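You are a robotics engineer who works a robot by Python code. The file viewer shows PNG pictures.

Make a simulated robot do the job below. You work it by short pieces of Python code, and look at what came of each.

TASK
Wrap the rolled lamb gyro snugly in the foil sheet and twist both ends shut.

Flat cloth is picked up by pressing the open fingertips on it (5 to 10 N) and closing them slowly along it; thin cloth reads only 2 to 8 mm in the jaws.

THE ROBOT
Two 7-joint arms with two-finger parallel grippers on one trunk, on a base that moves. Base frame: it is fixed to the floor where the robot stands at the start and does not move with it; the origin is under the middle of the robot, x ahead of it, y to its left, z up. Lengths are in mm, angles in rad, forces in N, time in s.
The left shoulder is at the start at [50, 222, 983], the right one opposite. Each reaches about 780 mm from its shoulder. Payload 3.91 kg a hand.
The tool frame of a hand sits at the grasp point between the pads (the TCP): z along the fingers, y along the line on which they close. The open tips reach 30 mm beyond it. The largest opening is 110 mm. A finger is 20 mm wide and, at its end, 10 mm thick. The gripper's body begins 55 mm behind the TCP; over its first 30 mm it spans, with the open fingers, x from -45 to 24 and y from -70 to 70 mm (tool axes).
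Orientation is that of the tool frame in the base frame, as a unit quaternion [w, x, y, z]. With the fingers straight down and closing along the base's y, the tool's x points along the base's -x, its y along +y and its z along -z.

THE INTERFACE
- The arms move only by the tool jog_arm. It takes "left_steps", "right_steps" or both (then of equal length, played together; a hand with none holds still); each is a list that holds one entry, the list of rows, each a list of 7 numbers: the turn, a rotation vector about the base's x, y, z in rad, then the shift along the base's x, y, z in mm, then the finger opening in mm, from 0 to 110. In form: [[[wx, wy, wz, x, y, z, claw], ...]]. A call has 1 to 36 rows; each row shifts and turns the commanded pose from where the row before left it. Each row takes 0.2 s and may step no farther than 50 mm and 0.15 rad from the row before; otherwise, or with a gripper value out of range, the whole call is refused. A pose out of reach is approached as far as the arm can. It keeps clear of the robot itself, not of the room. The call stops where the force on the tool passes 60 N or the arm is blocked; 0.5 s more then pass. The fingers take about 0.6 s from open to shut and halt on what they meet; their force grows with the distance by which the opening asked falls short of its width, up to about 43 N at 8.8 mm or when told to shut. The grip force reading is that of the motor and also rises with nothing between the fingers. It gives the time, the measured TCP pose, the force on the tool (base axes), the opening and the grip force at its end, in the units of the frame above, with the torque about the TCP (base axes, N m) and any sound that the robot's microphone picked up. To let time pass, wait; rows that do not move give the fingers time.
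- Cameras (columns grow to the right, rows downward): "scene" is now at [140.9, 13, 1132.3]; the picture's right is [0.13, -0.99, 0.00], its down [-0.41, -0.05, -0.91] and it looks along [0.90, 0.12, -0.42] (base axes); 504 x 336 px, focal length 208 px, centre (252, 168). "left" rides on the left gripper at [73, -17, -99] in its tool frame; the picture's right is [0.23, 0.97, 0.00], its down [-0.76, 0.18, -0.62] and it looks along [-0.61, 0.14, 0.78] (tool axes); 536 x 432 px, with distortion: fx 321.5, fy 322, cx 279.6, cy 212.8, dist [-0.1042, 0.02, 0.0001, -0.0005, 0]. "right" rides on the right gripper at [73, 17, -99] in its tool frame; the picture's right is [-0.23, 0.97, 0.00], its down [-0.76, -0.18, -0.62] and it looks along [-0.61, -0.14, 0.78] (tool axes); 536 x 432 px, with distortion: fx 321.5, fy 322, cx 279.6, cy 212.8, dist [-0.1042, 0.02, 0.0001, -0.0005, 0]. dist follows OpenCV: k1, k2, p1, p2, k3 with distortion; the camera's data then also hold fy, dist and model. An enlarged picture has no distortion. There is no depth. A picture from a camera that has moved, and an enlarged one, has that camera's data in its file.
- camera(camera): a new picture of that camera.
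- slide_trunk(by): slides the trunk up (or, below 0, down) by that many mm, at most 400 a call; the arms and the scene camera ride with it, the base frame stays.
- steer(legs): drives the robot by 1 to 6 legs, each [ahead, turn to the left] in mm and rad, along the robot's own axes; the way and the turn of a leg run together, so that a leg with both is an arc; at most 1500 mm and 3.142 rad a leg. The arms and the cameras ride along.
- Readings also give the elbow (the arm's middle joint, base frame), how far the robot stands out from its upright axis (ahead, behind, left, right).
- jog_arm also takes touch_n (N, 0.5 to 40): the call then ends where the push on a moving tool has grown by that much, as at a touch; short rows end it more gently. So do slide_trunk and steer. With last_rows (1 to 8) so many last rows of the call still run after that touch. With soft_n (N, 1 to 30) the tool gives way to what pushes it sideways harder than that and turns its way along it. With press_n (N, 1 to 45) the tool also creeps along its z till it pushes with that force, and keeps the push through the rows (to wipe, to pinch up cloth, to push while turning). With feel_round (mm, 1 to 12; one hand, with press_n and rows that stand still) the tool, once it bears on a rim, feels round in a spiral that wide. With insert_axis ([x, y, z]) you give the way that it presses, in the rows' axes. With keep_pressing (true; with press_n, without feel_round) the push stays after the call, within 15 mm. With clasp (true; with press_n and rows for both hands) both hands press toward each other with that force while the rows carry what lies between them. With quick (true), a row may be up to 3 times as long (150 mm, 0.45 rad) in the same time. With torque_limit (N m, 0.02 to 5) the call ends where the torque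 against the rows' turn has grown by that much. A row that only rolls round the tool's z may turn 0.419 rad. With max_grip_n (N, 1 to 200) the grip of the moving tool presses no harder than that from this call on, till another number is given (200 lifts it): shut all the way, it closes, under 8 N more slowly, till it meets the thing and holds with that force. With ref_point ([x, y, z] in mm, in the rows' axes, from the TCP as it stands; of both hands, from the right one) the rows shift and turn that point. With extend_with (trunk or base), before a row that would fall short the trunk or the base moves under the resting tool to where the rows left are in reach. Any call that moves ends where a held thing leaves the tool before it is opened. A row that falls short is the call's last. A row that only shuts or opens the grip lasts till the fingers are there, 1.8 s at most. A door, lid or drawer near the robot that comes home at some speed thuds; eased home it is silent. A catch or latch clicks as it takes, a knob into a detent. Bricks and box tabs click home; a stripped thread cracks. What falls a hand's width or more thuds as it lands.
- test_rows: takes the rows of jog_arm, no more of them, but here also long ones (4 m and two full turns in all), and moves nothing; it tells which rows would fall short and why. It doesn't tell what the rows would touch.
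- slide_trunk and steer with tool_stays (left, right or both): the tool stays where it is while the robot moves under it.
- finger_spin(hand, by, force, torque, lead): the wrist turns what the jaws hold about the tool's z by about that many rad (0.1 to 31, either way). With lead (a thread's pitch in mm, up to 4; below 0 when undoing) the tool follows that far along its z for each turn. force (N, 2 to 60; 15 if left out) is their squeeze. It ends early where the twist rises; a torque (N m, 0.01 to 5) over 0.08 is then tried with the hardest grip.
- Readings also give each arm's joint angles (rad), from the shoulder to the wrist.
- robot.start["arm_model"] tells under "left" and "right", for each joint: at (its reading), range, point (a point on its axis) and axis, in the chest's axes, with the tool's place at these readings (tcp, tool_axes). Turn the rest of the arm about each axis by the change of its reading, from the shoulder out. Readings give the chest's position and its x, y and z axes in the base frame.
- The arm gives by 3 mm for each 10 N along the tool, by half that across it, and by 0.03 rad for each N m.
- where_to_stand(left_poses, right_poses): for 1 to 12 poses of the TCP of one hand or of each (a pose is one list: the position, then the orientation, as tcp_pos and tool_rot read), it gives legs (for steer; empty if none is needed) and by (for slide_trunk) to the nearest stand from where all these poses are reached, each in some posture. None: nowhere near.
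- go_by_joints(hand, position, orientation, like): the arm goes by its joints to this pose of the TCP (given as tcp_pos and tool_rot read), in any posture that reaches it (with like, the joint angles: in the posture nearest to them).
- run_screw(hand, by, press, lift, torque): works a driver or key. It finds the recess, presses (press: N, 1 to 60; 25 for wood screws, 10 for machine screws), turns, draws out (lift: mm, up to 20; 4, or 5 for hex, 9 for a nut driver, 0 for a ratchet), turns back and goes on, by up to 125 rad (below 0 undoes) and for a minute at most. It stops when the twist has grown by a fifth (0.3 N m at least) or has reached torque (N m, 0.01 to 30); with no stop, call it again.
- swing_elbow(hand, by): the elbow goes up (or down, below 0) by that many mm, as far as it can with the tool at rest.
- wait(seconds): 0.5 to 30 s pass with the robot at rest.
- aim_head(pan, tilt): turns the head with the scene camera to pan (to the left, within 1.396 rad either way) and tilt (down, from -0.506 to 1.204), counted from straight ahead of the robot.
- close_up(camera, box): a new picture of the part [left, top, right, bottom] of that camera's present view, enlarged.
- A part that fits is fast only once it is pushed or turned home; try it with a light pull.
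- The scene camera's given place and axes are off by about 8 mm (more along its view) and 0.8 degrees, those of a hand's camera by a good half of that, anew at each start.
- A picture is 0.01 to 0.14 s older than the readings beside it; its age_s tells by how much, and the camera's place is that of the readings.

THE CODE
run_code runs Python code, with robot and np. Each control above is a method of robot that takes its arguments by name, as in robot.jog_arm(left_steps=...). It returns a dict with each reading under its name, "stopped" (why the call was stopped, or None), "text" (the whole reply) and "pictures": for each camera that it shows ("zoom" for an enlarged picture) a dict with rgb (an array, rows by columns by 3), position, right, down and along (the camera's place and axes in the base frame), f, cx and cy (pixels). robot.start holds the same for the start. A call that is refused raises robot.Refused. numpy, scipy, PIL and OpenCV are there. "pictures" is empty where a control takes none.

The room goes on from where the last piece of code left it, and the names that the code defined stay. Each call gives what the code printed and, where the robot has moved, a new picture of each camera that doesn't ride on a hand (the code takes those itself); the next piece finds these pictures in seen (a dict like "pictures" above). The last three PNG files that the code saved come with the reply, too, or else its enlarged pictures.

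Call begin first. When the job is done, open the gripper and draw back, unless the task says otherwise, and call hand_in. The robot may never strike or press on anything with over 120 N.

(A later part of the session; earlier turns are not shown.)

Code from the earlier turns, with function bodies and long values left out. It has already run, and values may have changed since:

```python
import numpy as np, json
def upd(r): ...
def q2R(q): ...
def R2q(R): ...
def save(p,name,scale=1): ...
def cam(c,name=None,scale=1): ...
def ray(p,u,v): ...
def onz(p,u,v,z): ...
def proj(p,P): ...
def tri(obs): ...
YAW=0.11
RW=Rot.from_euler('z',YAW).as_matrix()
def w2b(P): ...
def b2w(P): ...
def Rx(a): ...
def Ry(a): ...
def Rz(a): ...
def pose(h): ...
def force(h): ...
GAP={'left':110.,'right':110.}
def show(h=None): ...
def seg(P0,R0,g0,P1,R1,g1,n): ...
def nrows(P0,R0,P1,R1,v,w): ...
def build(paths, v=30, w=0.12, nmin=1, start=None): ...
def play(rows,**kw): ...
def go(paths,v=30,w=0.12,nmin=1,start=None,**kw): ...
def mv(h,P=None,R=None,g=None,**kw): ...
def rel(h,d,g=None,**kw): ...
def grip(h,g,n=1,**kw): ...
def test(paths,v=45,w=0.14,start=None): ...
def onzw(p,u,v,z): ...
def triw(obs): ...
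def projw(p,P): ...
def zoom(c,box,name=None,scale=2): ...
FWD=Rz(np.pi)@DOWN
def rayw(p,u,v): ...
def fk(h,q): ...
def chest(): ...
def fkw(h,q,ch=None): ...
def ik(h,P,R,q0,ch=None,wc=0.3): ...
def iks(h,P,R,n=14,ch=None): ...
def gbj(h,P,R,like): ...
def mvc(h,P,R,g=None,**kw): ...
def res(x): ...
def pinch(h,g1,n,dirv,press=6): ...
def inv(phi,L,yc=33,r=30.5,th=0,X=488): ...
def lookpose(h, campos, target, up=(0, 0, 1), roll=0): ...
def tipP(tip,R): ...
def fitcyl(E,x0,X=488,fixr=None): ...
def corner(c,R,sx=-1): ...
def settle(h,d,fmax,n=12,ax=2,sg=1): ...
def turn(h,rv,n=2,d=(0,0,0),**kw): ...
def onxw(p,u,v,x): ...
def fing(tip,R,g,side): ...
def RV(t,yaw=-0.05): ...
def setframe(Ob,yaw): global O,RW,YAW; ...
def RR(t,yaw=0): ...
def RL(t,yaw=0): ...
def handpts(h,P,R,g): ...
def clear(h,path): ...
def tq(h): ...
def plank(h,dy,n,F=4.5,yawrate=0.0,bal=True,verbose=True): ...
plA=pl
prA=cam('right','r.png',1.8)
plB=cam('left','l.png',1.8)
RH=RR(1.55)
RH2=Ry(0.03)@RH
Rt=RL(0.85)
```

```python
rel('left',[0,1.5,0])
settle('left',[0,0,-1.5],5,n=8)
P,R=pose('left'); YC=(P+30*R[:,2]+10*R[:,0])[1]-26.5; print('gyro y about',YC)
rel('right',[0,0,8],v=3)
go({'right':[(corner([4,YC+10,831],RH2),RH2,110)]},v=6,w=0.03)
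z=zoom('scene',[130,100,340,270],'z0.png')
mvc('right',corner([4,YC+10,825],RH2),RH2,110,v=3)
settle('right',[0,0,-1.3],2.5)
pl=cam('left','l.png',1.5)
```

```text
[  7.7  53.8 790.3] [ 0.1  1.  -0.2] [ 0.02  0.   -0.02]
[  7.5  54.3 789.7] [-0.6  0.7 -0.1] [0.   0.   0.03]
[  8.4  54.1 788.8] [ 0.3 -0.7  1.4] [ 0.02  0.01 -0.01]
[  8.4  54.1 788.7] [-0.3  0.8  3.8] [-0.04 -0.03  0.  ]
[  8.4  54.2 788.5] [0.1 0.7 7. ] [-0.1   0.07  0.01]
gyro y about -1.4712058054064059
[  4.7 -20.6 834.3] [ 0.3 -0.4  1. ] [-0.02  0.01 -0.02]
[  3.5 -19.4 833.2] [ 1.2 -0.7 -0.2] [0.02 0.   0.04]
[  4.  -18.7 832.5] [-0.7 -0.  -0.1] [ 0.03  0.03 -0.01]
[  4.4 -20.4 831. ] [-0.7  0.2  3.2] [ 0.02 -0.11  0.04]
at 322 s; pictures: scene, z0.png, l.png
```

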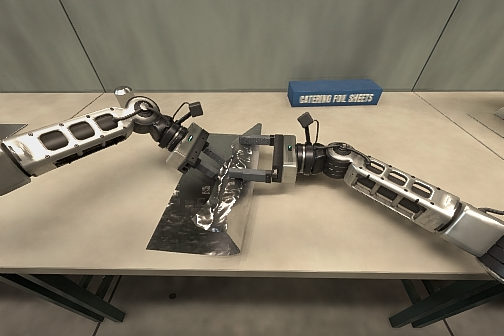

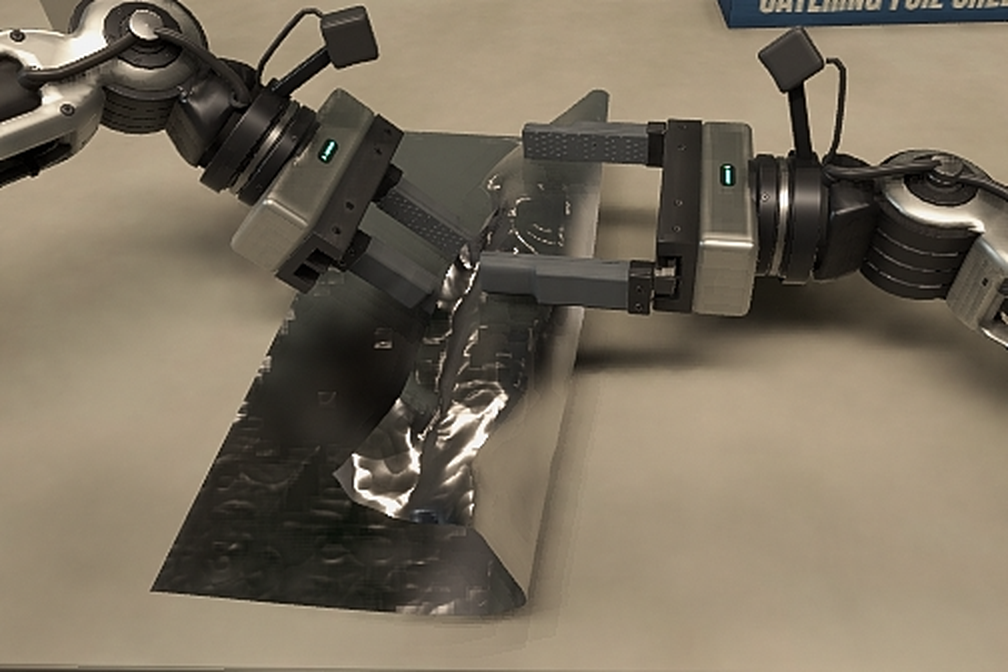

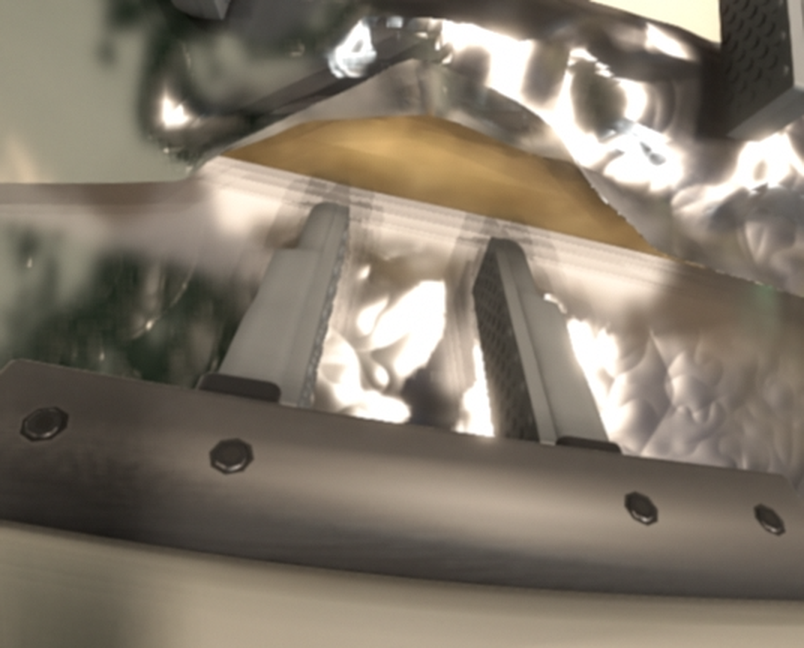

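```python
def silY(p,u,v,r=28.5):
    o,d=rayw(p,u,v); n=np.array([0,d[2],-d[1]]); n/=np.linalg.norm(n); n*=-np.sign(n[1])*np.sign(-d[1])
    yc=o[1]+(r-(761+r-o[2])*n[2])/n[1]; return round(yc,1), round((o+d*(785-o[2])/d[2])[0])
print([silY(pl,u/1.5,v/1.5) for u,v in [(250,163),(430,203),(640,253)]])
for i in range(7):
    plank('right',3,1,F=4); print('   left',force('left').round(1))
pl=cam('left','l.png',1.5)
print([silY(pl,u/1.5,v/1.5) for u,v in [(250,163),(430,203),(640,253)]])
z=zoom('scene',[130,100,340,270],'z.png')
```

```text
[(np.float64(-5.5), 59), (np.float64(-4.7), 9), (np.float64(-4.1), -56)]
[  4.1 -17.9 830.5] [-0.4 -0.2  2.8] [ 0.04 -0.02 -0.02]
   left [-0.   0.7  6.5]
[  3.9 -15.1 832.7] [-0.9 -0.7  5.3] [0.03 0.1  0.01]
   left [ 0.1 -0.6  6.7]
[  4.7 -12.7 832.1] [ 1.  -2.   3.8] [-0.    0.04  0.  ]
   left [-1.3  0.8  6.9]
[  5.8  -9.5 832.7] [ 0.2 -2.5  5.5] [ 0.01  0.07 -0.01]
   left [0.1 0.8 6.3]
[  4.8  -6.4 833. ] [ 0.5 -2.6  4.5] [-0.02 -0.11 -0.03]
   left [0.1 1.4 7.4]
[  4.9  -4.3 832.8] [ 0.5 -3.7  6.8] [-0.04 -0.1  -0.03]
   left [-0.2  1.3  6. ]
[  4.2  -0.9 833. ] [-0.1 -2.1  4.2] [-0.05 -0.   -0.02]
   left [-1.4  1.7  6.3]
[(np.float64(-5.2), 59), (np.float64(-4.5), 9), (np.float64(-3.9), -56)]
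at 329 s; pictures: scene, l.png, z.png
```

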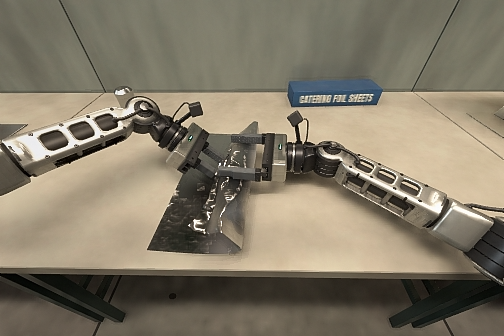

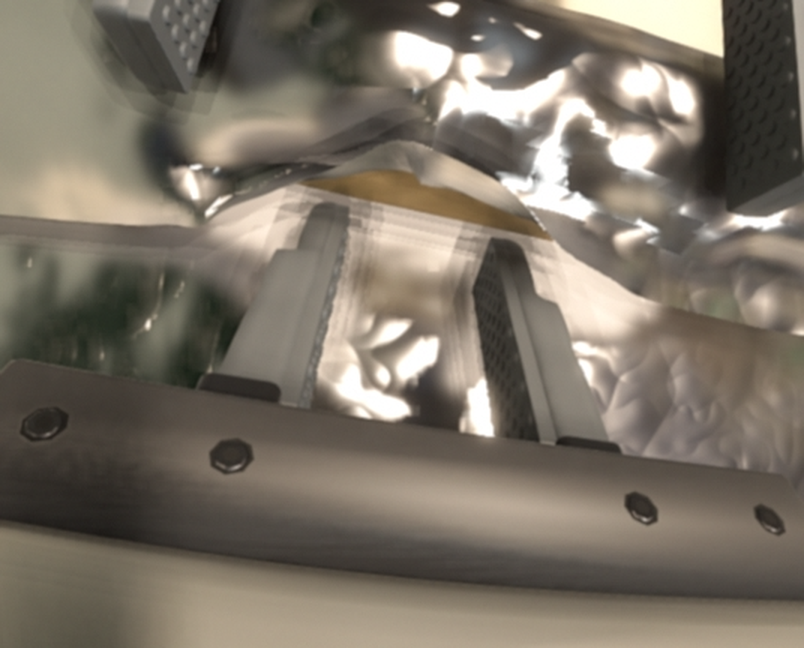

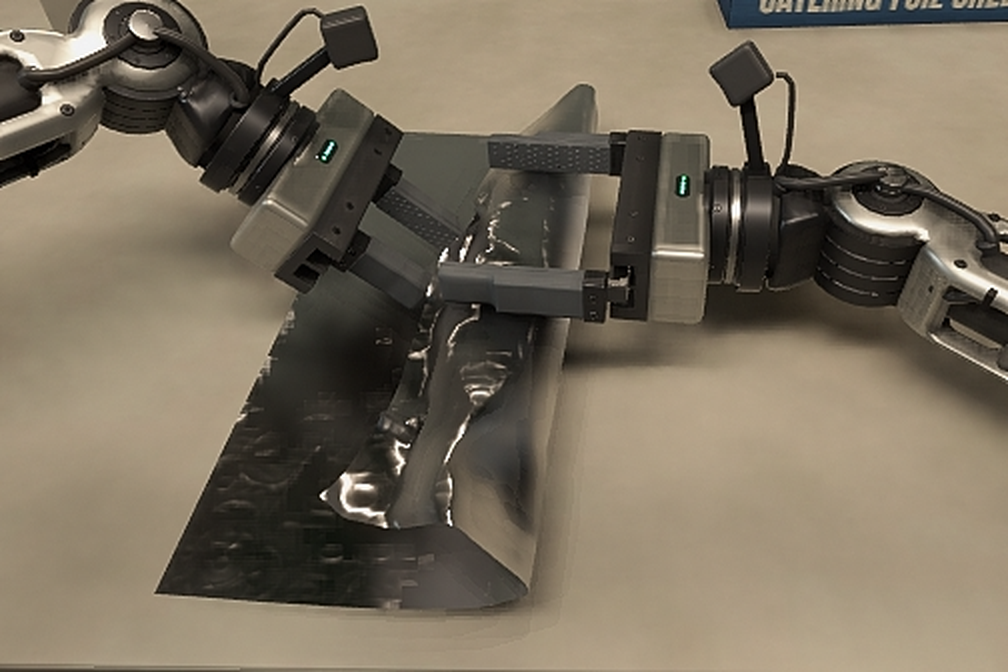

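```python
rel('left',[0,3,4],v=3)
rel('left',[0,50,25],v=10)
go({'left':[([5,150,840],RL(1.35),40)]},v=15)
plank('right',4,6,F=4)
pl=cam('left','l.png',1.8)
z=zoom('scene',[130,100,340,270],'z.png')
```

```text
[  3.1   3.7 833.6] [1.6 0.7 4.1] [ 0.   -0.07 -0.01]
[  4.8   8.6 833.5] [0.3 0.3 4.4] [-0.01 -0.08 -0.04]
[  4.4  12.7 833.3] [-0.1 -0.2  3.4] [-0.03  0.03  0.01]
[  3.8  16.7 833.1] [-0.   0.7  3.5] [0.01 0.03 0.  ]
[  4.   21.1 832.2] [ 0.2 -0.3 -0.8] [ 0.02  0.01 -0.02]
[  3.7  25.1 830.9] [ 1.6 -1.2  4. ] [-0.05 -0.03  0.02]
at 339 s; pictures: scene, l.png, z.png
```

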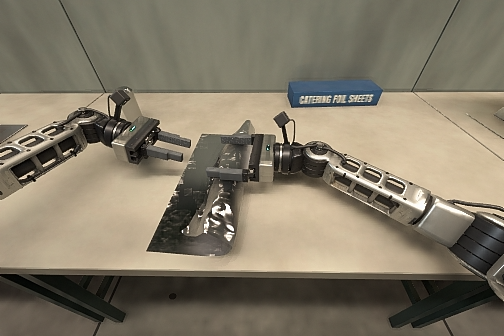

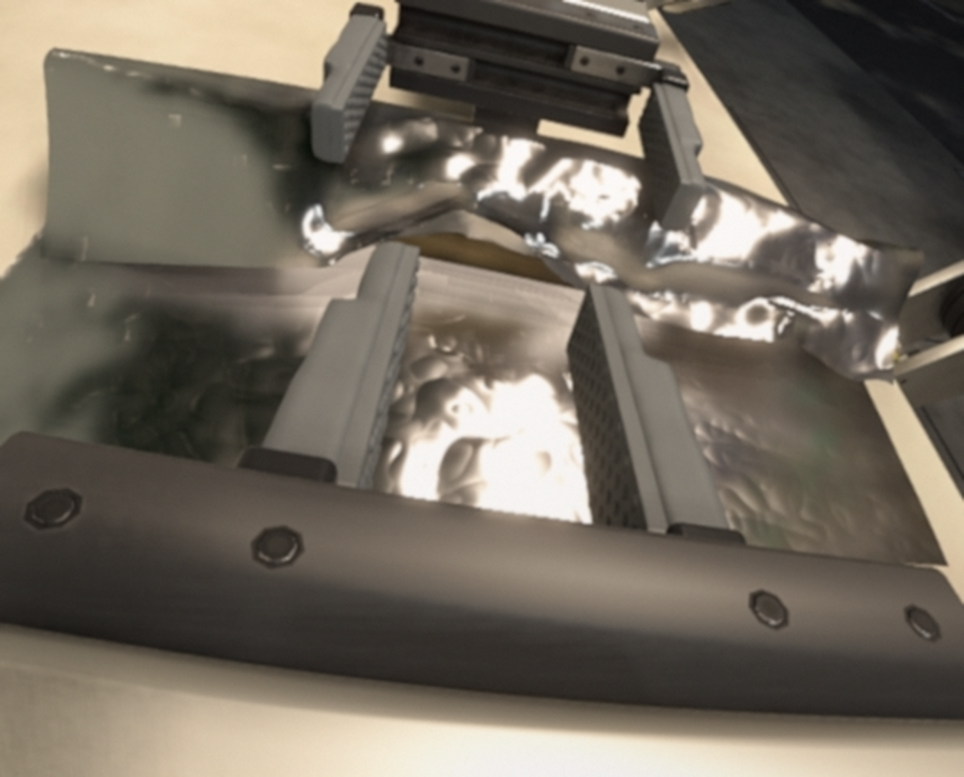

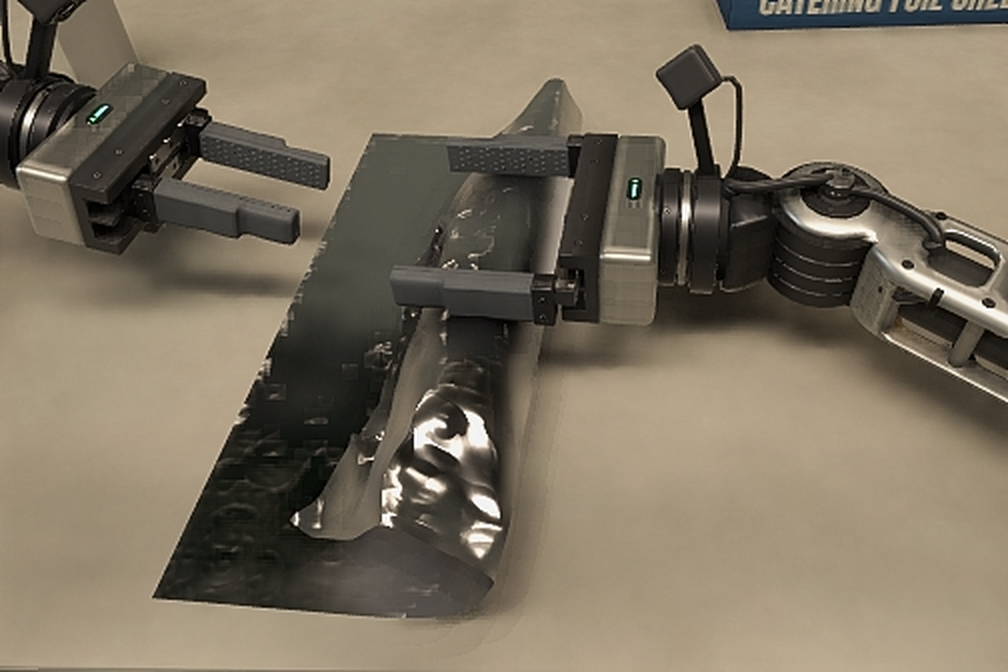

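```python
print([silY(pl,u/1.8,v/1.8) for u,v in [(430,257),(560,283)]])
YC=8.
Rk=RL(0.5)
pth=[(corner([8,YC+60,850],Rk,1),Rk,50),(corner([8,YC+34,825],Rk,1),Rk,50)]
go({'left':pth},v=10); show('left')
pl=cam('left','l0.png',1.5)
go({'left':[(corner([8,YC+33,790],Rk,1),Rk,50),(corner([8,YC+30,778],Rk,1),Rk,50),(corner([8,YC+27,774],Rk,1),Rk,50)]},v=3); show()
pl=cam('left','l.png',1.5)
z=zoom('scene',[130,100,340,270],'z.png')
```

```text
[(np.float64(12.5), 26), (np.float64(11.6), -27)]
left P [  7.5  65.  846.3] x [-0.   -0.88  0.48] z [-0.   -0.48 -0.88] F [ 0.6 -0.7 -0.6] T [ 0.03 -0.02  0.  ] gap 50.3 gf 0.2 q [ 1.59  0.65 -1.5   1.49 -1.18  1.34 -0.88]
left P [  7.6  59.  796. ] x [-0.   -0.88  0.47] z [ 0.01 -0.47 -0.88] F [0.7 1.8 0.1] T [ 0.02 -0.02  0.03] gap 50.3 gf 0.1 q [ 1.5   0.65 -1.53  1.5  -1.25  1.24 -0.9 ]
right P [  4.2  24.4 831. ] x [0.02 0.03 1.  ] z [ 0.    1.   -0.03] F [ 0.  -1.9  4.6] T [-0.11  0.02 -0.05] gap 109.7 gf 0.0 q [ 0.94  0.5  -1.14  1.56 -0.71  0.55 -1.37]
at 346 s; pictures: scene, l0.png, l.png, z.png
```

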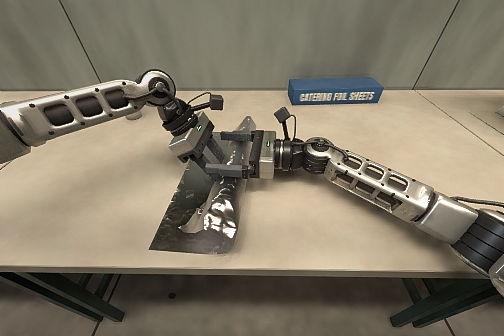

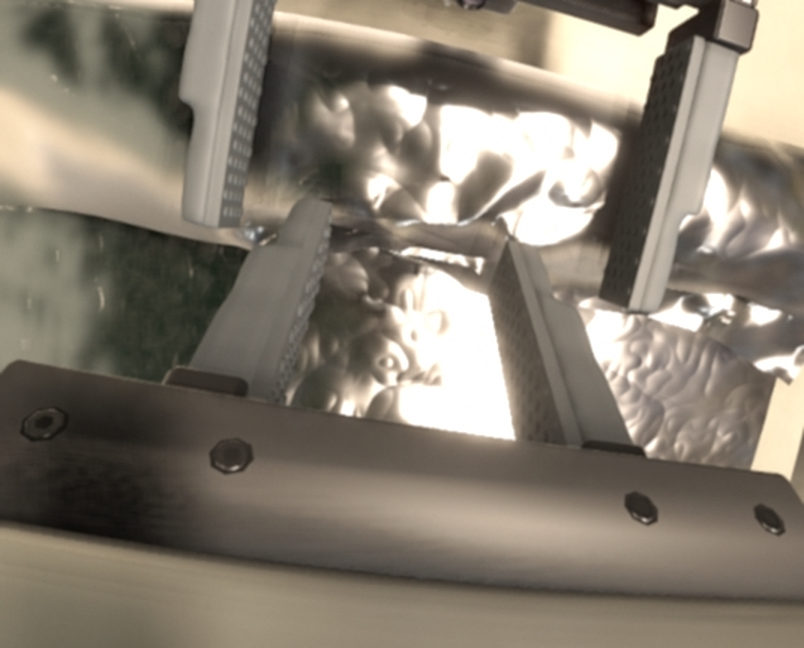

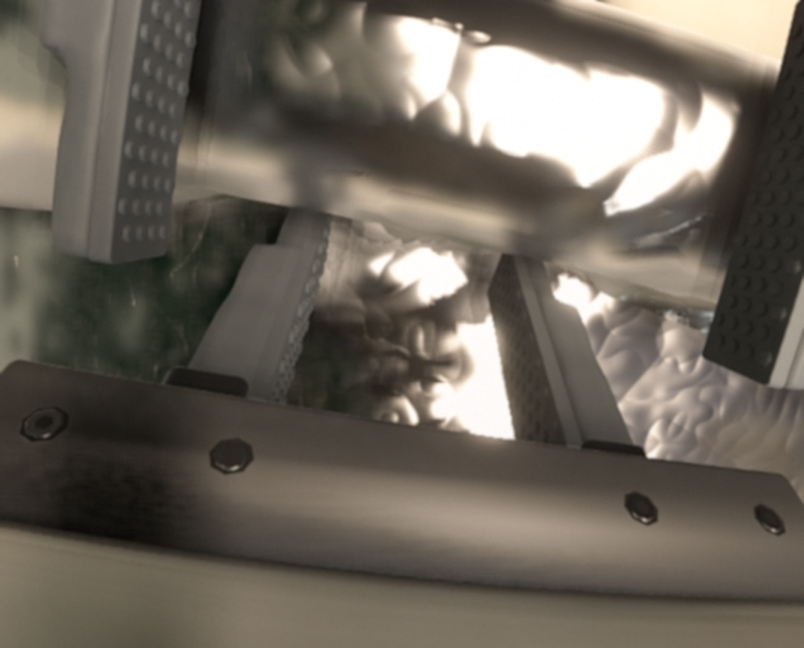

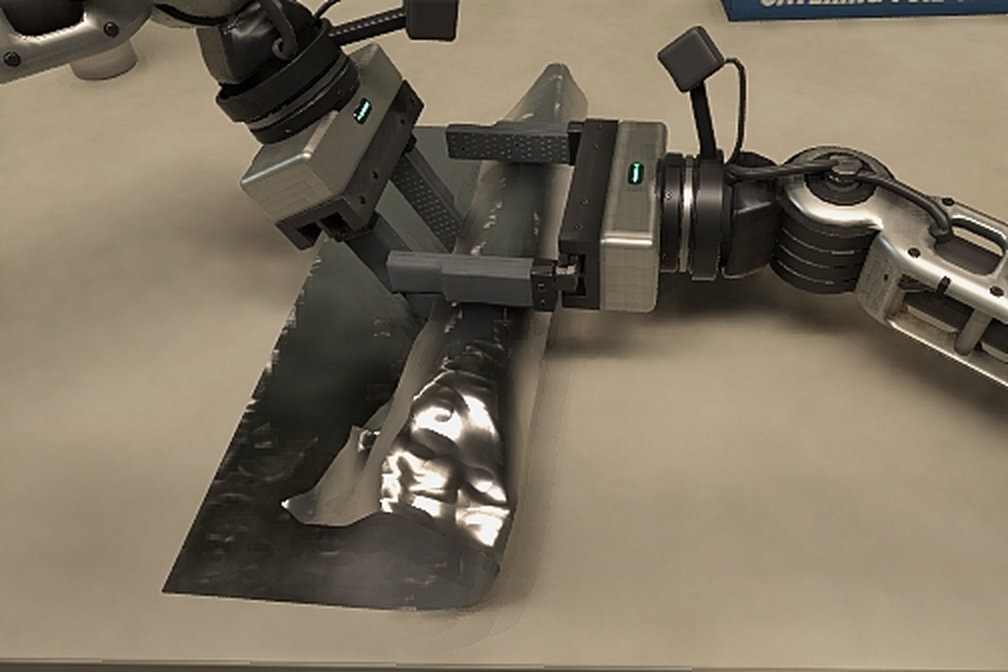

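```python
def replank(yc,x=4,F=2.5,zt=825):
    rel('right',[0,0,7],v=3)
    go({'right':[(corner([x,yc+9,zt+6],RH2),RH2,110)]},v=8,w=0.03)
    mvc('right',corner([x,yc+9,zt],RH2),RH2,110,v=3)
    settle('right',[0,0,-1.3],F)
replank(9)
def roll2(dy,dl,n,F=4.5):
    for i in range(n):
        f=force('right')[2]; t=tq('right')[1]
        dz=float(np.clip((f-F)*0.25,-1.2,2.0)); ry=float(np.clip(t*0.035,-0.01,0.01))
        r=play({'right':[[*(RW@np.array([0,ry,0])),*(RW@np.array([0,dy,dz])),GAP['right']]]+[[0,0,0,0,0,0,GAP['right']]]*3,
                'left':[[0,0,0,*(RW@np.array(dl,float)),GAP['left']]]+[[0,0,0,0,0,0,GAP['left']]]*3})
        print(pose('right')[0].round(1),force('right').round(1),tq('right').round(2),'| left',pose('left')[0].round(1),force('left').round(1))
        if r['stopped']: break
roll2(4,[0,2.4,0],7)
pl=cam('left','l.png',1.5)
z=zoom('scene',[130,100,340,270],'z.png')
```

```text
[  5.4 -10.7 834.4] [-0.2 -0.   0.8] [-0.01  0.01 -0.03]
[  5.4 -12.4 833.8] [ 0.3 -0.8 -0.1] [ 0.04 -0.03 -0.02]
[  4.3 -11.2 832.3] [-0.6  0.6  0.8] [0.03 0.02 0.02]
[  4.2 -11.1 831.8] [-0.8 -0.5  3.2] [ 0.08 -0.15 -0.01]
[  5.5  -8.1 831. ] [-0.2 -2.   4.4] [ 0.02 -0.01 -0.01] | left [  6.6  59.9 794.7] [1.5 0.1 0.2]
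[  4.7  -4.  831.5] [ 0.1 -0.9  5.2] [ 0.07 -0.03  0.01] | left [  7.2  62.7 796. ] [-0.3 -1.  -0.4]
[  4.7  -0.3 832.6] [-1.  -1.2  4.5] [ 0.   -0.01 -0.04] | left [  6.3  63.1 796.3] [0.4 0.2 0. ]
[  4.3   4.9 832. ] [-0.2  0.3  5.6] [ 0.05 -0.02 -0.07] | left [  7.1  67.7 795.3] [ 0.4  0.2 -0.2]
[  4.8   8.9 832.4] [-2.   0.3  5.8] [ 0.05 -0.03 -0.05] | left [  6.9  70.3 795.5] [-0.7  0.5  0.2]
[  5.4  13.1 833.3] [-0.7  1.1  5.8] [ 0.06 -0.03 -0.01] | left [  6.3  72.8 795.8] [ 0.3 -0.1 -0.2]
[  4.   17.6 833.1] [0.5 0.  4.3] [ 0.02  0.   -0.01] | left [  6.9  74.  795.6] [ 0.4 -0.6 -0.4]
at 360 s; pictures: scene, l.png, z.png
```

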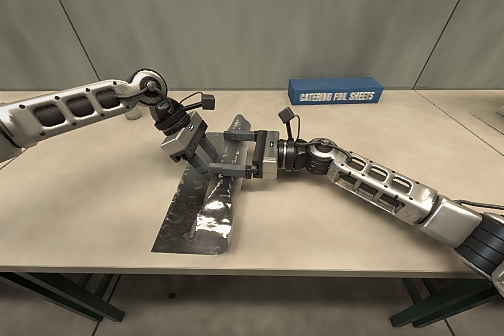

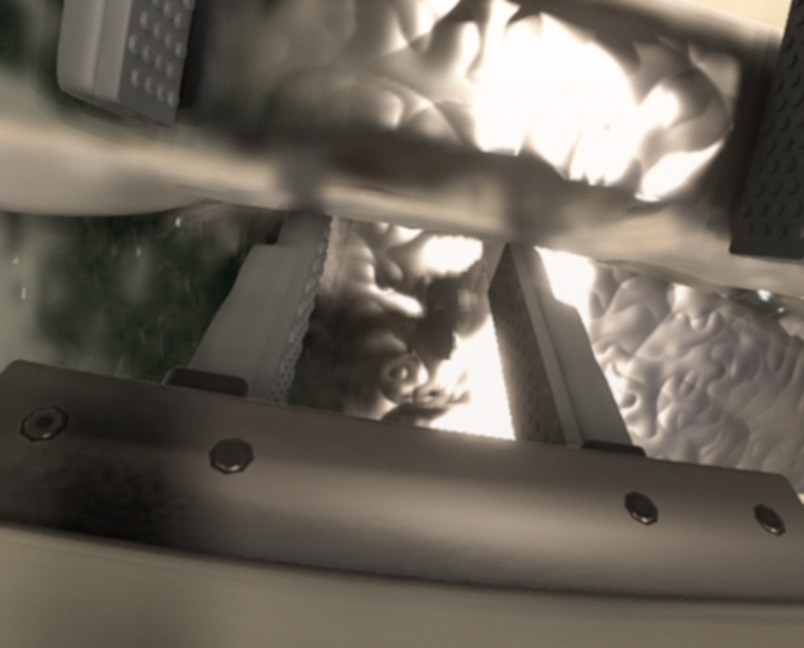

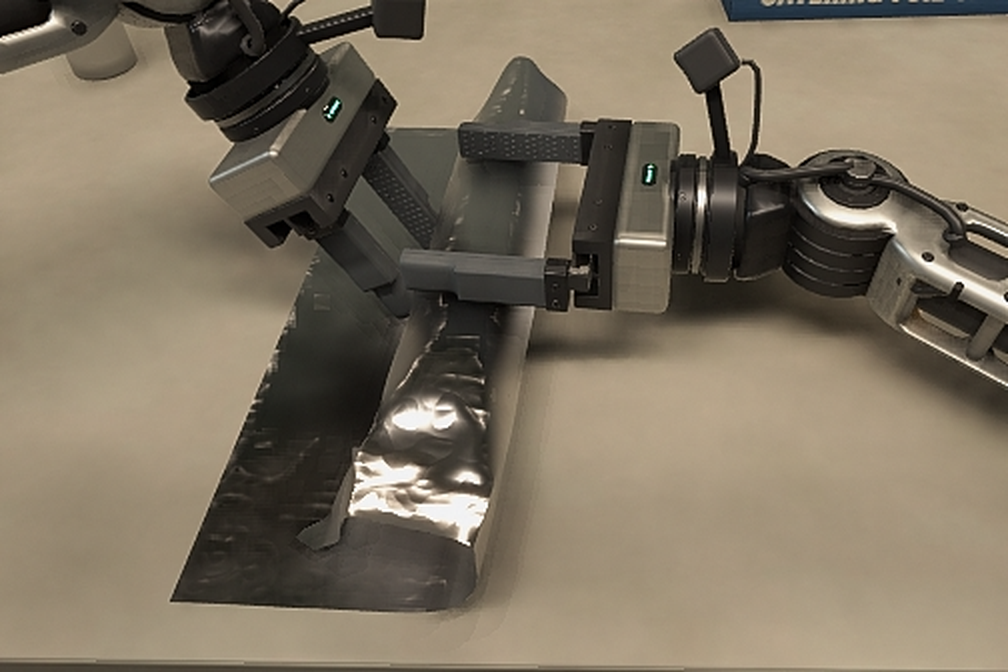

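```python
rel('left',[0,25,10],v=5)
go({'left':[([0,190,830],RL(1.5),110)]},v=15); show('left')
pl=cam('left','l.png',1.8)
zl=zoom('left',[100,40,480,220],'l2.png',1.8)
```

```text
left P [ -1.  189.5 829.7] x [-0.   -0.07  1.  ] z [ 0.01 -1.   -0.07] F [-0.4 -0.2  0.3] T [0.02 0.01 0.02] gap 110.0 gf 0.0 q [ 1.03  0.83 -1.09  1.04 -0.4   1.54 -1.69]
at 364 s; pictures: scene, l.png, l2.png
```

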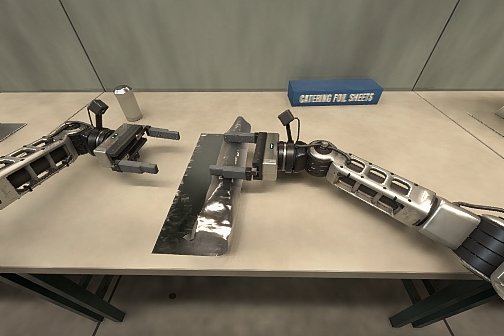

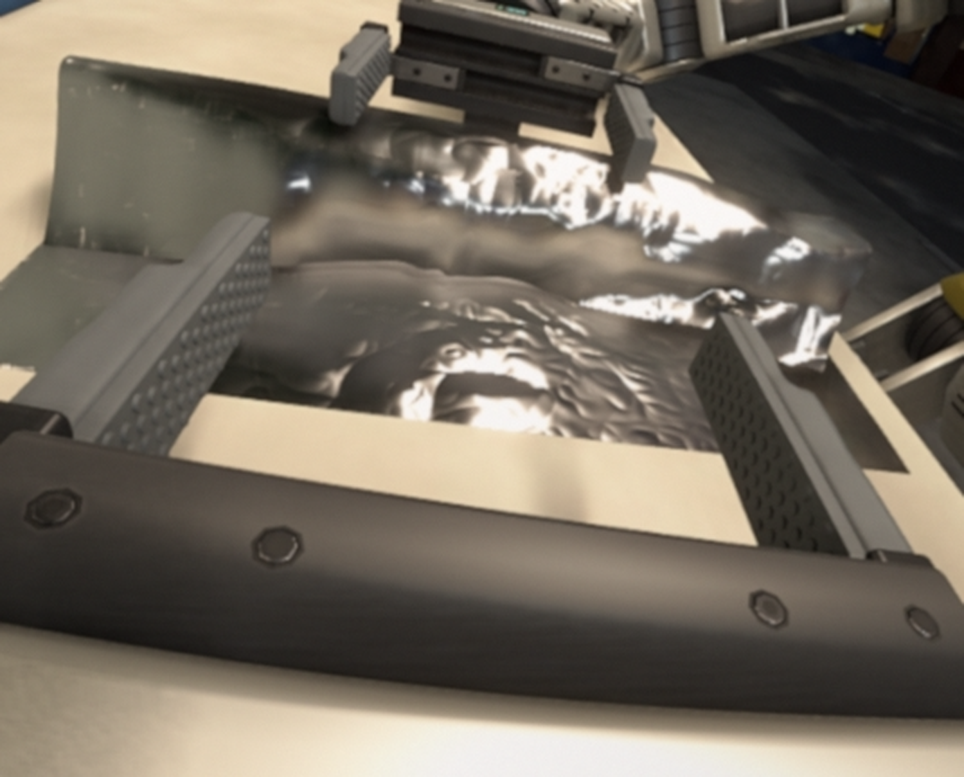

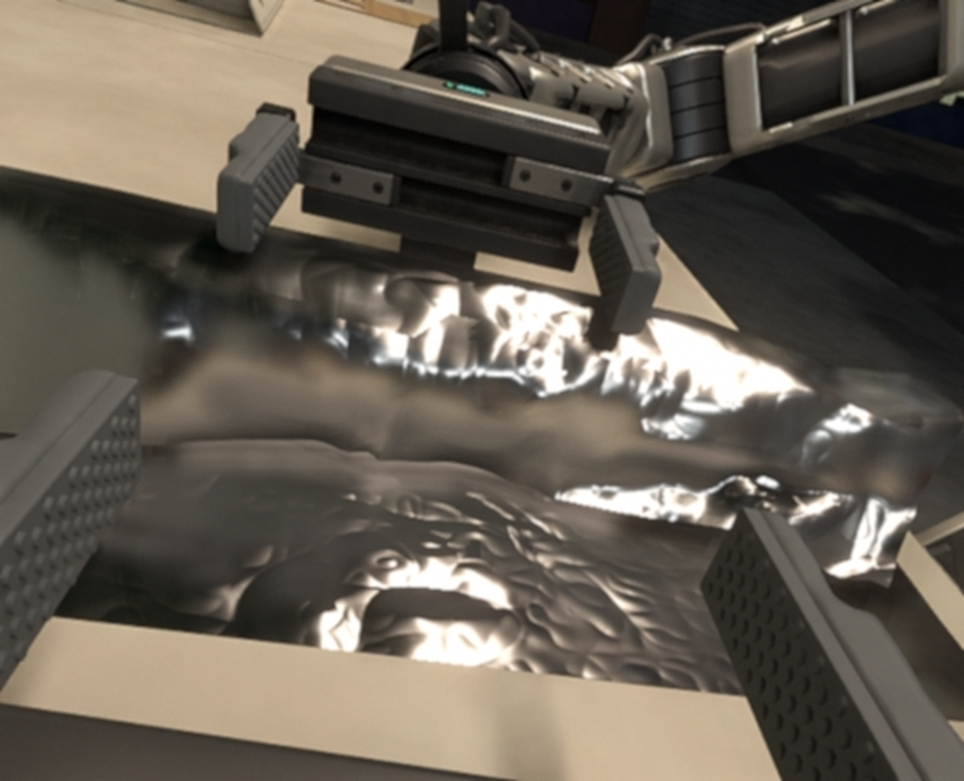

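```python
for uv in [(45,243),(180,261),(280,268),(380,260),(480,276),(580,303),(690,323),(780,362),(825,371)]: print(uv,onzw(pl,uv[0]/1.8,uv[1]/1.8,762))
print('outer edge',[onzw(pl,u/1.8,v/1.8,761) for u,v in [(25,366),(210,393),(480,424),(715,451),(908,471)]])
```

```text
(45, 243) [181.53  82.13 762.  ]
(180, 261) [125.38  77.08 762.  ]
(280, 268) [ 84.88  68.23 762.  ]
(380, 260) [ 44.4   45.86 762.  ]
(480, 276) [ -3.97  41.84 762.  ]
(580, 303) [-54.76  47.05 762.  ]
(690, 323) [-115.06   43.33  762.  ]
(780, 362) [-161.94   60.77  762.  ]
(825, 371) [-189.75   59.88  762.  ]
outer edge [array([147.09, 150.69, 761.  ]), array([ 84.63, 147.39, 761.  ]), array([ -9.34, 139.17, 761.  ]), array([-105.85,  131.61,  761.  ]), array([-208.09,  122.94,  761.  ])]
at 364 s; pictures: none, as the robot has not moved
```

```python
plS=pl
go({'left':[([0,120,880],RL(0.9),110),([0,50,900],RL(0.65),110)]},v=15); show('left')
plT=cam('left','l.png',1.8)
print(b2w(plT['position']))
```

```text
left P [ -0.5  49.  900.4] x [-0.  -0.8  0.6] z [-0.  -0.6 -0.8] F [-0.2  0.4  0.1] T [-0.    0.03  0.01] gap 110.0 gf 0.1 q [ 1.62  0.67 -1.42  1.5  -1.05  1.33 -0.88]
[  17.47   53.31 1026.1 ]
at 366 s; pictures: scene, l.png
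```

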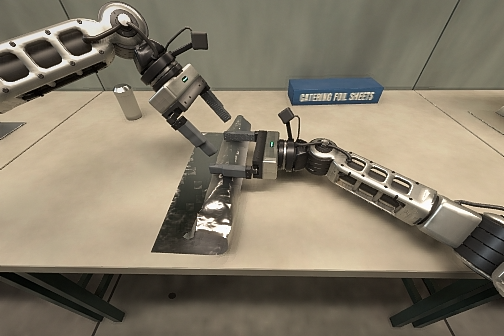

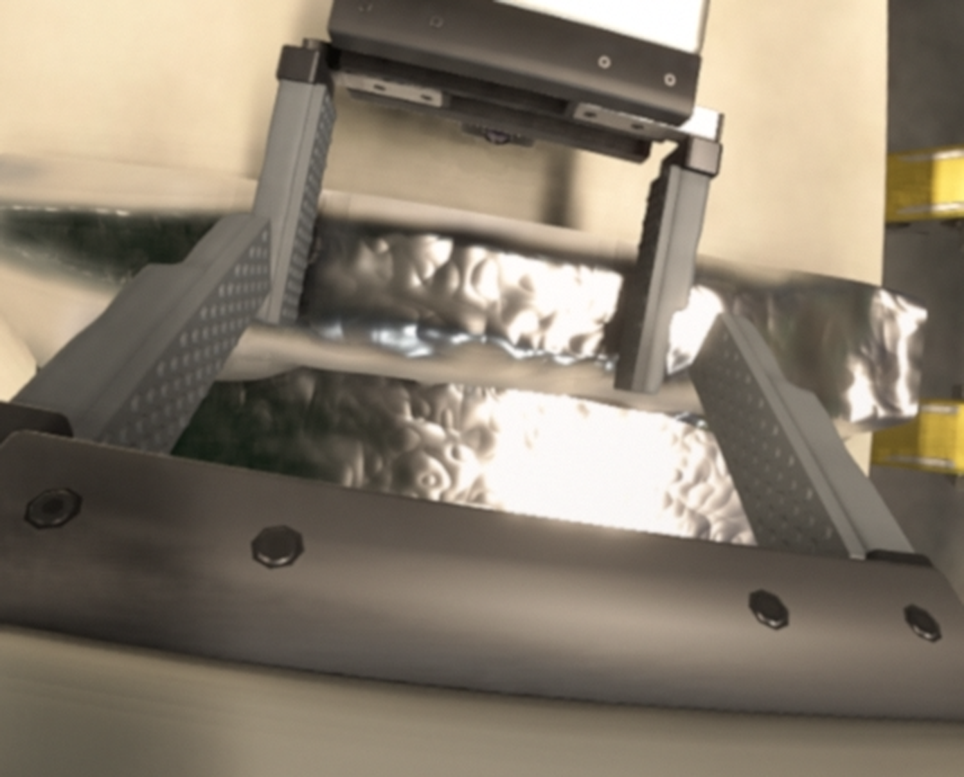

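```python
for a,b in [((340,191),(305,367)),((480,212),(450,384)),((620,238),(600,401)),((700,255),(690,415)),((870,285),(860,435)),((200,170),(215,380))]:
    A,B=onzw(plT,a[0]/1.8,a[1]/1.8,792),onzw(plT,b[0]/1.8,b[1]/1.8,790); print(A[:2],B[:2],round(B[1]-A[1],1))
```

```text
[61.61 -7.6 ] [62.89 63.42] 71.0
[  5.53 -10.81] [ 4.9 60. ] 70.8
[-54.27 -13.01] [-58.74  56.04] 69.0
[-91.17 -13.85] [-100.42   55.11] 69.0
[-179.07  -19.77] [-189.25   50.14] 69.9
[116.58  -5.25] [96.68 74.66] 79.9
at 366 s; pictures: none, as the robot has not moved
```

```python
setframe(w2b([0,24.6,0]),YAW+0.055)
RH=RR(1.55); RH2=Ry(0.025)@RH; LH=Ry(0.025)@RL(1.55)
show()
go({'left':[([5,130,890],RL(1.0),60),(corner([5,70,850],LH),LH,60),(corner([5,-10,836],LH),LH,60)]},v=15)
mvc('left',corner([5,-10,826],LH),LH,60,v=3)
settle('left',[0,0,-1.3],2.5)
show()
z=zoom('scene',[130,100,340,270],'z.png')
```

```text
left P [  0.9  24.4 900.4] x [-0.05 -0.8   0.6 ] z [-0.04 -0.6  -0.8 ] F [-0.2  0.4  0.1] T [0.   0.03 0.01] gap 110.0 gf 0.1 q [ 1.62  0.67 -1.42  1.5  -1.05  1.33 -0.88]
right P [  3.7  -7.2 833.1] x [0.03 0.02 1.  ] z [ 0.06  1.   -0.02] F [-0.1 -0.1  5.2] T [ 0.01 -0.02 -0.03] gap 109.7 gf 0.0 q [ 0.92  0.52 -1.12  1.57 -0.72  0.55 -1.37]
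[  6.5  21.9 834.8] [ 0.9  0.4 -0.4] [ 0.01 -0.   -0.03]
[  5.9  21.6 834.2] [ 0.8  0.7 -0.1] [-0.   -0.03  0.  ]
[  5.3  22.1 833.4] [0.7 0.1 1.4] [-0.04 -0.05  0.03]
[  5.3  22.2 833.2] [-0.1  0.6  3.5] [-0.07 -0.08  0.03]
left P [  5.3  22.2 833.2] x [ 0.02 -0.02  1.  ] z [-0.   -1.   -0.02] F [-0.1  0.6  3.5] T [-0.07 -0.08  0.03] gap 60.1 gf 0.0 q [ 1.    0.74 -1.16  1.39 -0.39  1.06 -1.62]
right P [  3.6  -7.4 833.1] x [0.03 0.02 1.  ] z [ 0.06  1.   -0.02] F [0.3 0.2 3.2] T [ 0.04  0.02 -0.03] gap 109.7 gf 0.1 q [ 0.91  0.52 -1.12  1.56 -0.72  0.55 -1.38]
at 376 s; pictures: scene, z.png
```

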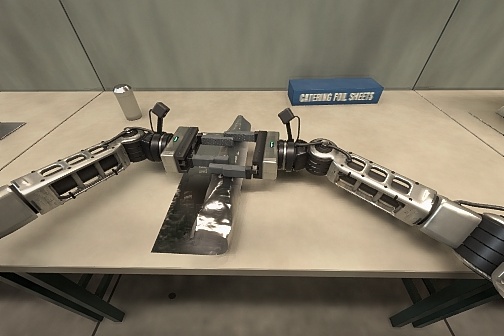

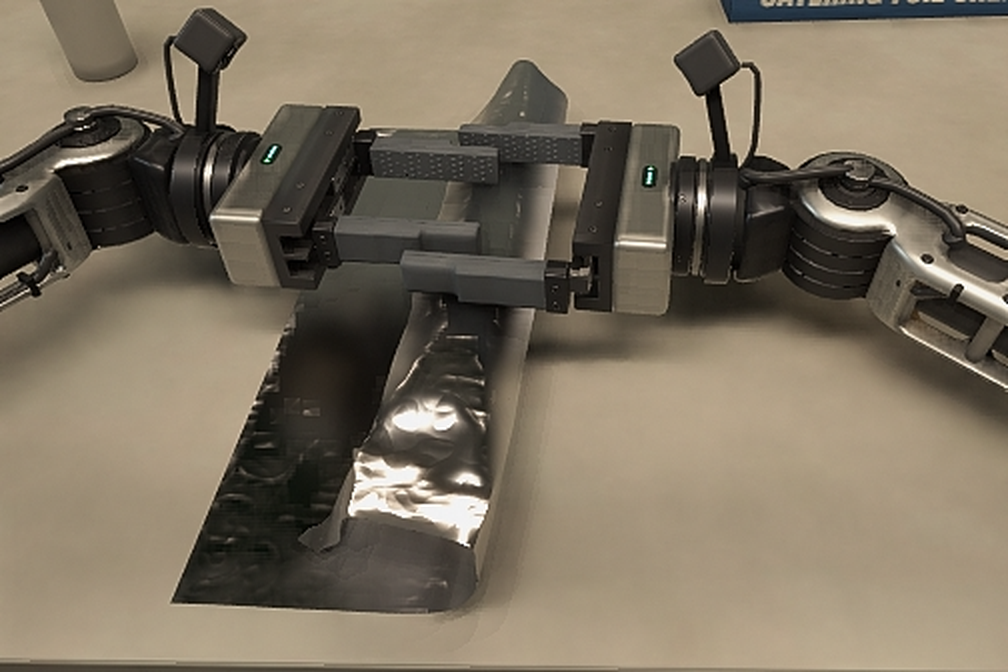

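```python
rel('right',[0,0,8],v=4)
go({'right':[([5,-70,880],RR(1.3),110),([5,-60,900],Rx(0.5)@Rz(0.8)@FWD,80),([5,0,890],FWD,72)]},v=20)
mvc('right',[5,0,850],FWD,72,v=10); show('right')
pr=cam('right','r0.png',1.5)
mv('right',[5,0,830],FWD,68,v=4)
mv('right',[5,0,808],FWD,66,v=2); show()
pr=cam('right','r.png',1.5)
z=zoom('scene',[130,100,340,270],'z.png')
```

```text
right P [  5.1   0.3 849.3] x [1. 0. 0.] z [ 0. -0. -1.] F [-0.1 -0.2  0.5] T [ 0.01 -0.    0.04] gap 71.7 gf 0.0 q [ 2.   -0.11 -2.08  1.09 -0.92  1.33  1.07]
left P [  5.   22.4 833.9] x [ 0.02 -0.02  1.  ] z [ 0.   -1.   -0.02] F [-0.5  1.5  5.4] T [-0.1  -0.11 -0.01] gap 60.1 gf 0.0 q [ 1.    0.74 -1.16  1.38 -0.39  1.06 -1.62]
right P [  5.   -0.3 807. ] x [ 1. -0.  0.] z [ 0.   -0.01 -1.  ] F [ 0.4 -0.7  0.5] T [-0.02 -0.03  0.02] gap 66.5 gf 0.7 q [ 1.93 -0.12 -2.12  1.11 -0.96  1.25  1.1 ]
at 388 s; pictures: scene, r0.png, r.png, z.png
```

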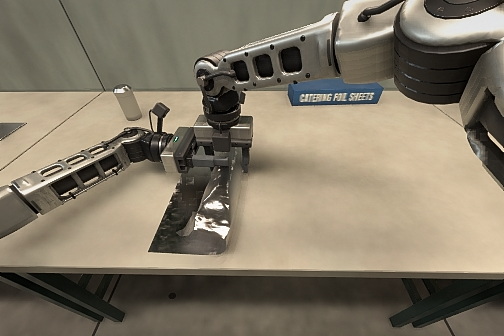

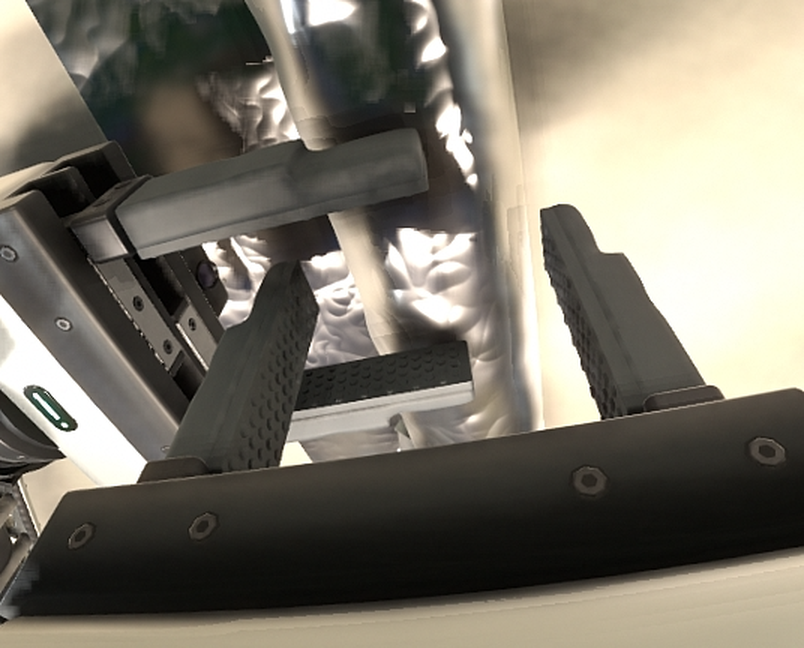

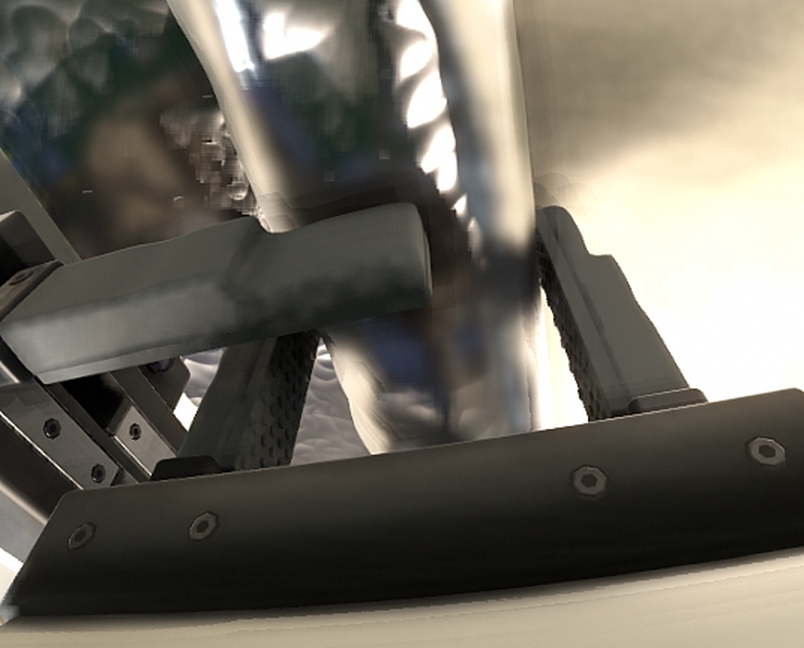

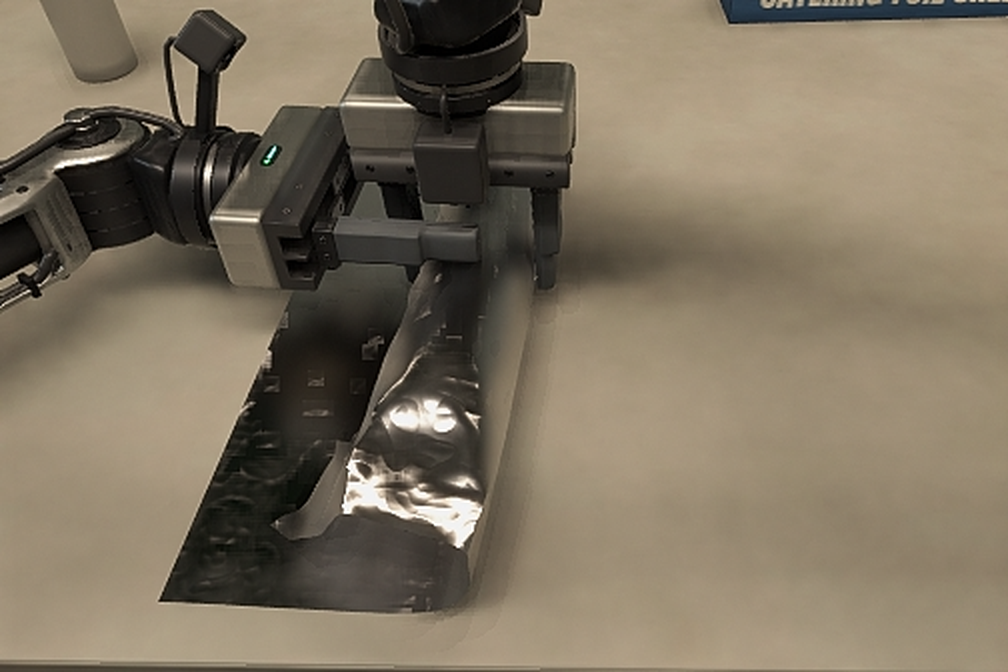

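```python
grip('right',45,n=3,max_grip_n=12); grip('right',45,n=5); show('right')
rel('left',[0,0,5],v=3)
Rp=RL(0.9)
go({'left':[(corner([5,85,835],LH),LH,60),(corner([0,100,800],Rp),Rp,110),(corner([0,100,768],Rp),Rp,110)]},v=12)
pl=cam('left','l.png',1.8)
settle('left',[0,0,-1.8],6,n=9)
show()
```

```text
right P [  5.2  -0.5 807.8] x [ 1. -0.  0.] z [ 0. -0. -1.] F [-0.  -3.1 -0.6] T [-0.06 -0.01  0.04] gap 62.6 gf 8.8 q [ 1.93 -0.12 -2.12  1.11 -0.96  1.25  1.1 ]
[  0.1 118.9 791.5] [-1.1  0.5 -0.1] [ 0.02  0.02 -0.04]
[ -1.8 118.1 789.9] [ 0.2 -0.   0.7] [0.01 0.02 0.  ]
[ -0.5 117.7 788.5] [-1.3 -1.1  0.1] [ 0.02 -0.01  0.01]
[ -0.5 118.8 787.2] [0.2 0.5 1.6] [-0.01  0.08 -0.01]
[ -0.4 118.8 786.9] [ 0.5 -0.2  3.9] [-0.05  0.19 -0.03]
[ -0.3 118.9 786.8] [-0.7 -0.1  8. ] [-0.14  0.25 -0.06]
left P [ -0.3 118.9 786.8] x [-0.   -0.61  0.79] z [ 0.   -0.79 -0.61] F [-0.7 -0.1  8. ] T [-0.14  0.25 -0.06] gap 109.9 gf 0.1 q [ 1.25  0.92 -1.35  1.43 -0.88  1.19 -1.35]
right P [  4.    0.3 805.7] x [ 1. -0.  0.] z [ 0.  0. -1.] F [-0.  -0.1 -0.1] T [-0.   -0.01  0.  ] gap 62.6 gf 8.9 q [ 1.93 -0.12 -2.12  1.11 -0.96  1.25  1.1 ]
at 401 s; pictures: scene, l.png
```

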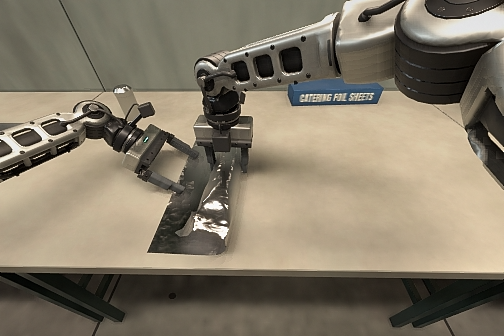

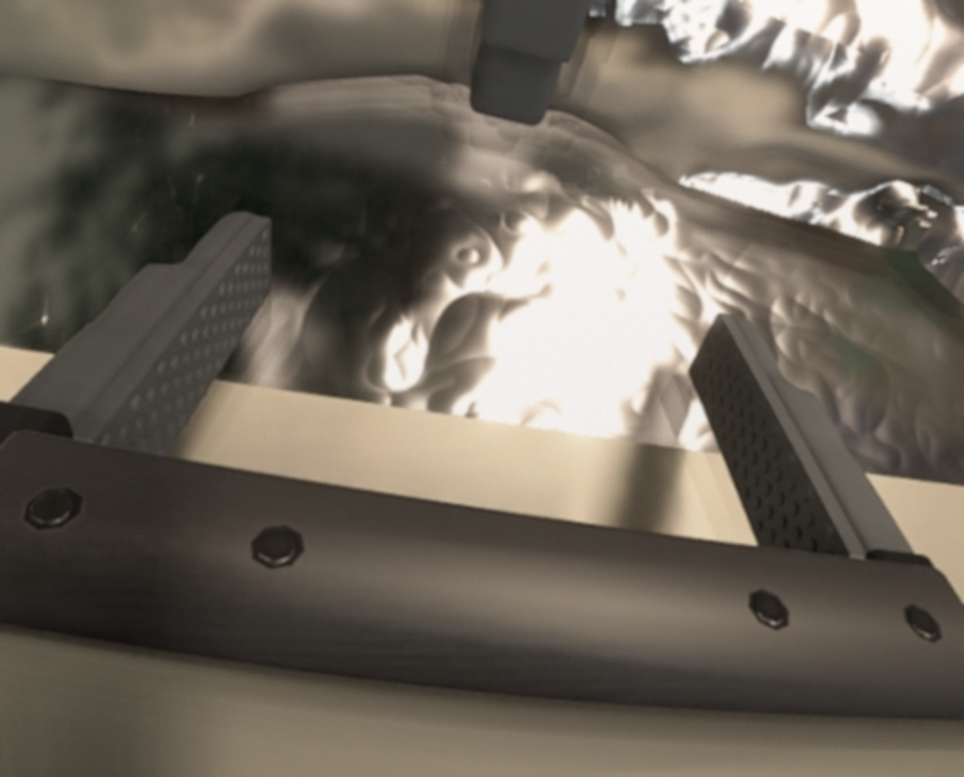

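```python
rel('right',[0,0,4],v=2,nmin=2); upd(robot.wait(seconds=0.5)); show('right')
for i in range(9):
    r=play({'right':[[0,0,0,*(RW@np.array([0,-2,0])),45]]+[[0,0,0,0,0,0,45]]*3})
    print(pose('right')[0].round(1),force('right').round(1),tq('right').round(2),force('left').round(1))
    if force('right')[1]>2.6: break
pl=cam('left','l.png',1.8)
pr=cam('right','r.png',1.5)
z=zoom('scene',[130,100,340,270],'z.png')
```

```text
right P [  5.5   0.9 811.2] x [ 1. -0.  0.] z [ 0.  0. -1.] F [-0.3  0.3 -2.4] T [-0.   -0.04  0.03] gap 62.6 gf 9.1 q [ 1.94 -0.12 -2.12  1.11 -0.96  1.25  1.09]
[  5.   -1.1 808.9] [ 0.2 -0.4 -2.8] [ 0.01 -0.02  0.  ] [-0.8  0.2  7.3]
[  5.4  -3.6 810.8] [ 0.1  2.2 -3.8] [ 0.05 -0.06 -0.06] [-1.4 -0.9  7.2]
[  4.8  -4.8 811.4] [ 0.6  3.1 -2.3] [ 0.14 -0.03 -0.04] [ 0.7 -1.   6.7]
at 406 s; pictures: scene, l.png, r.png, z.png
```

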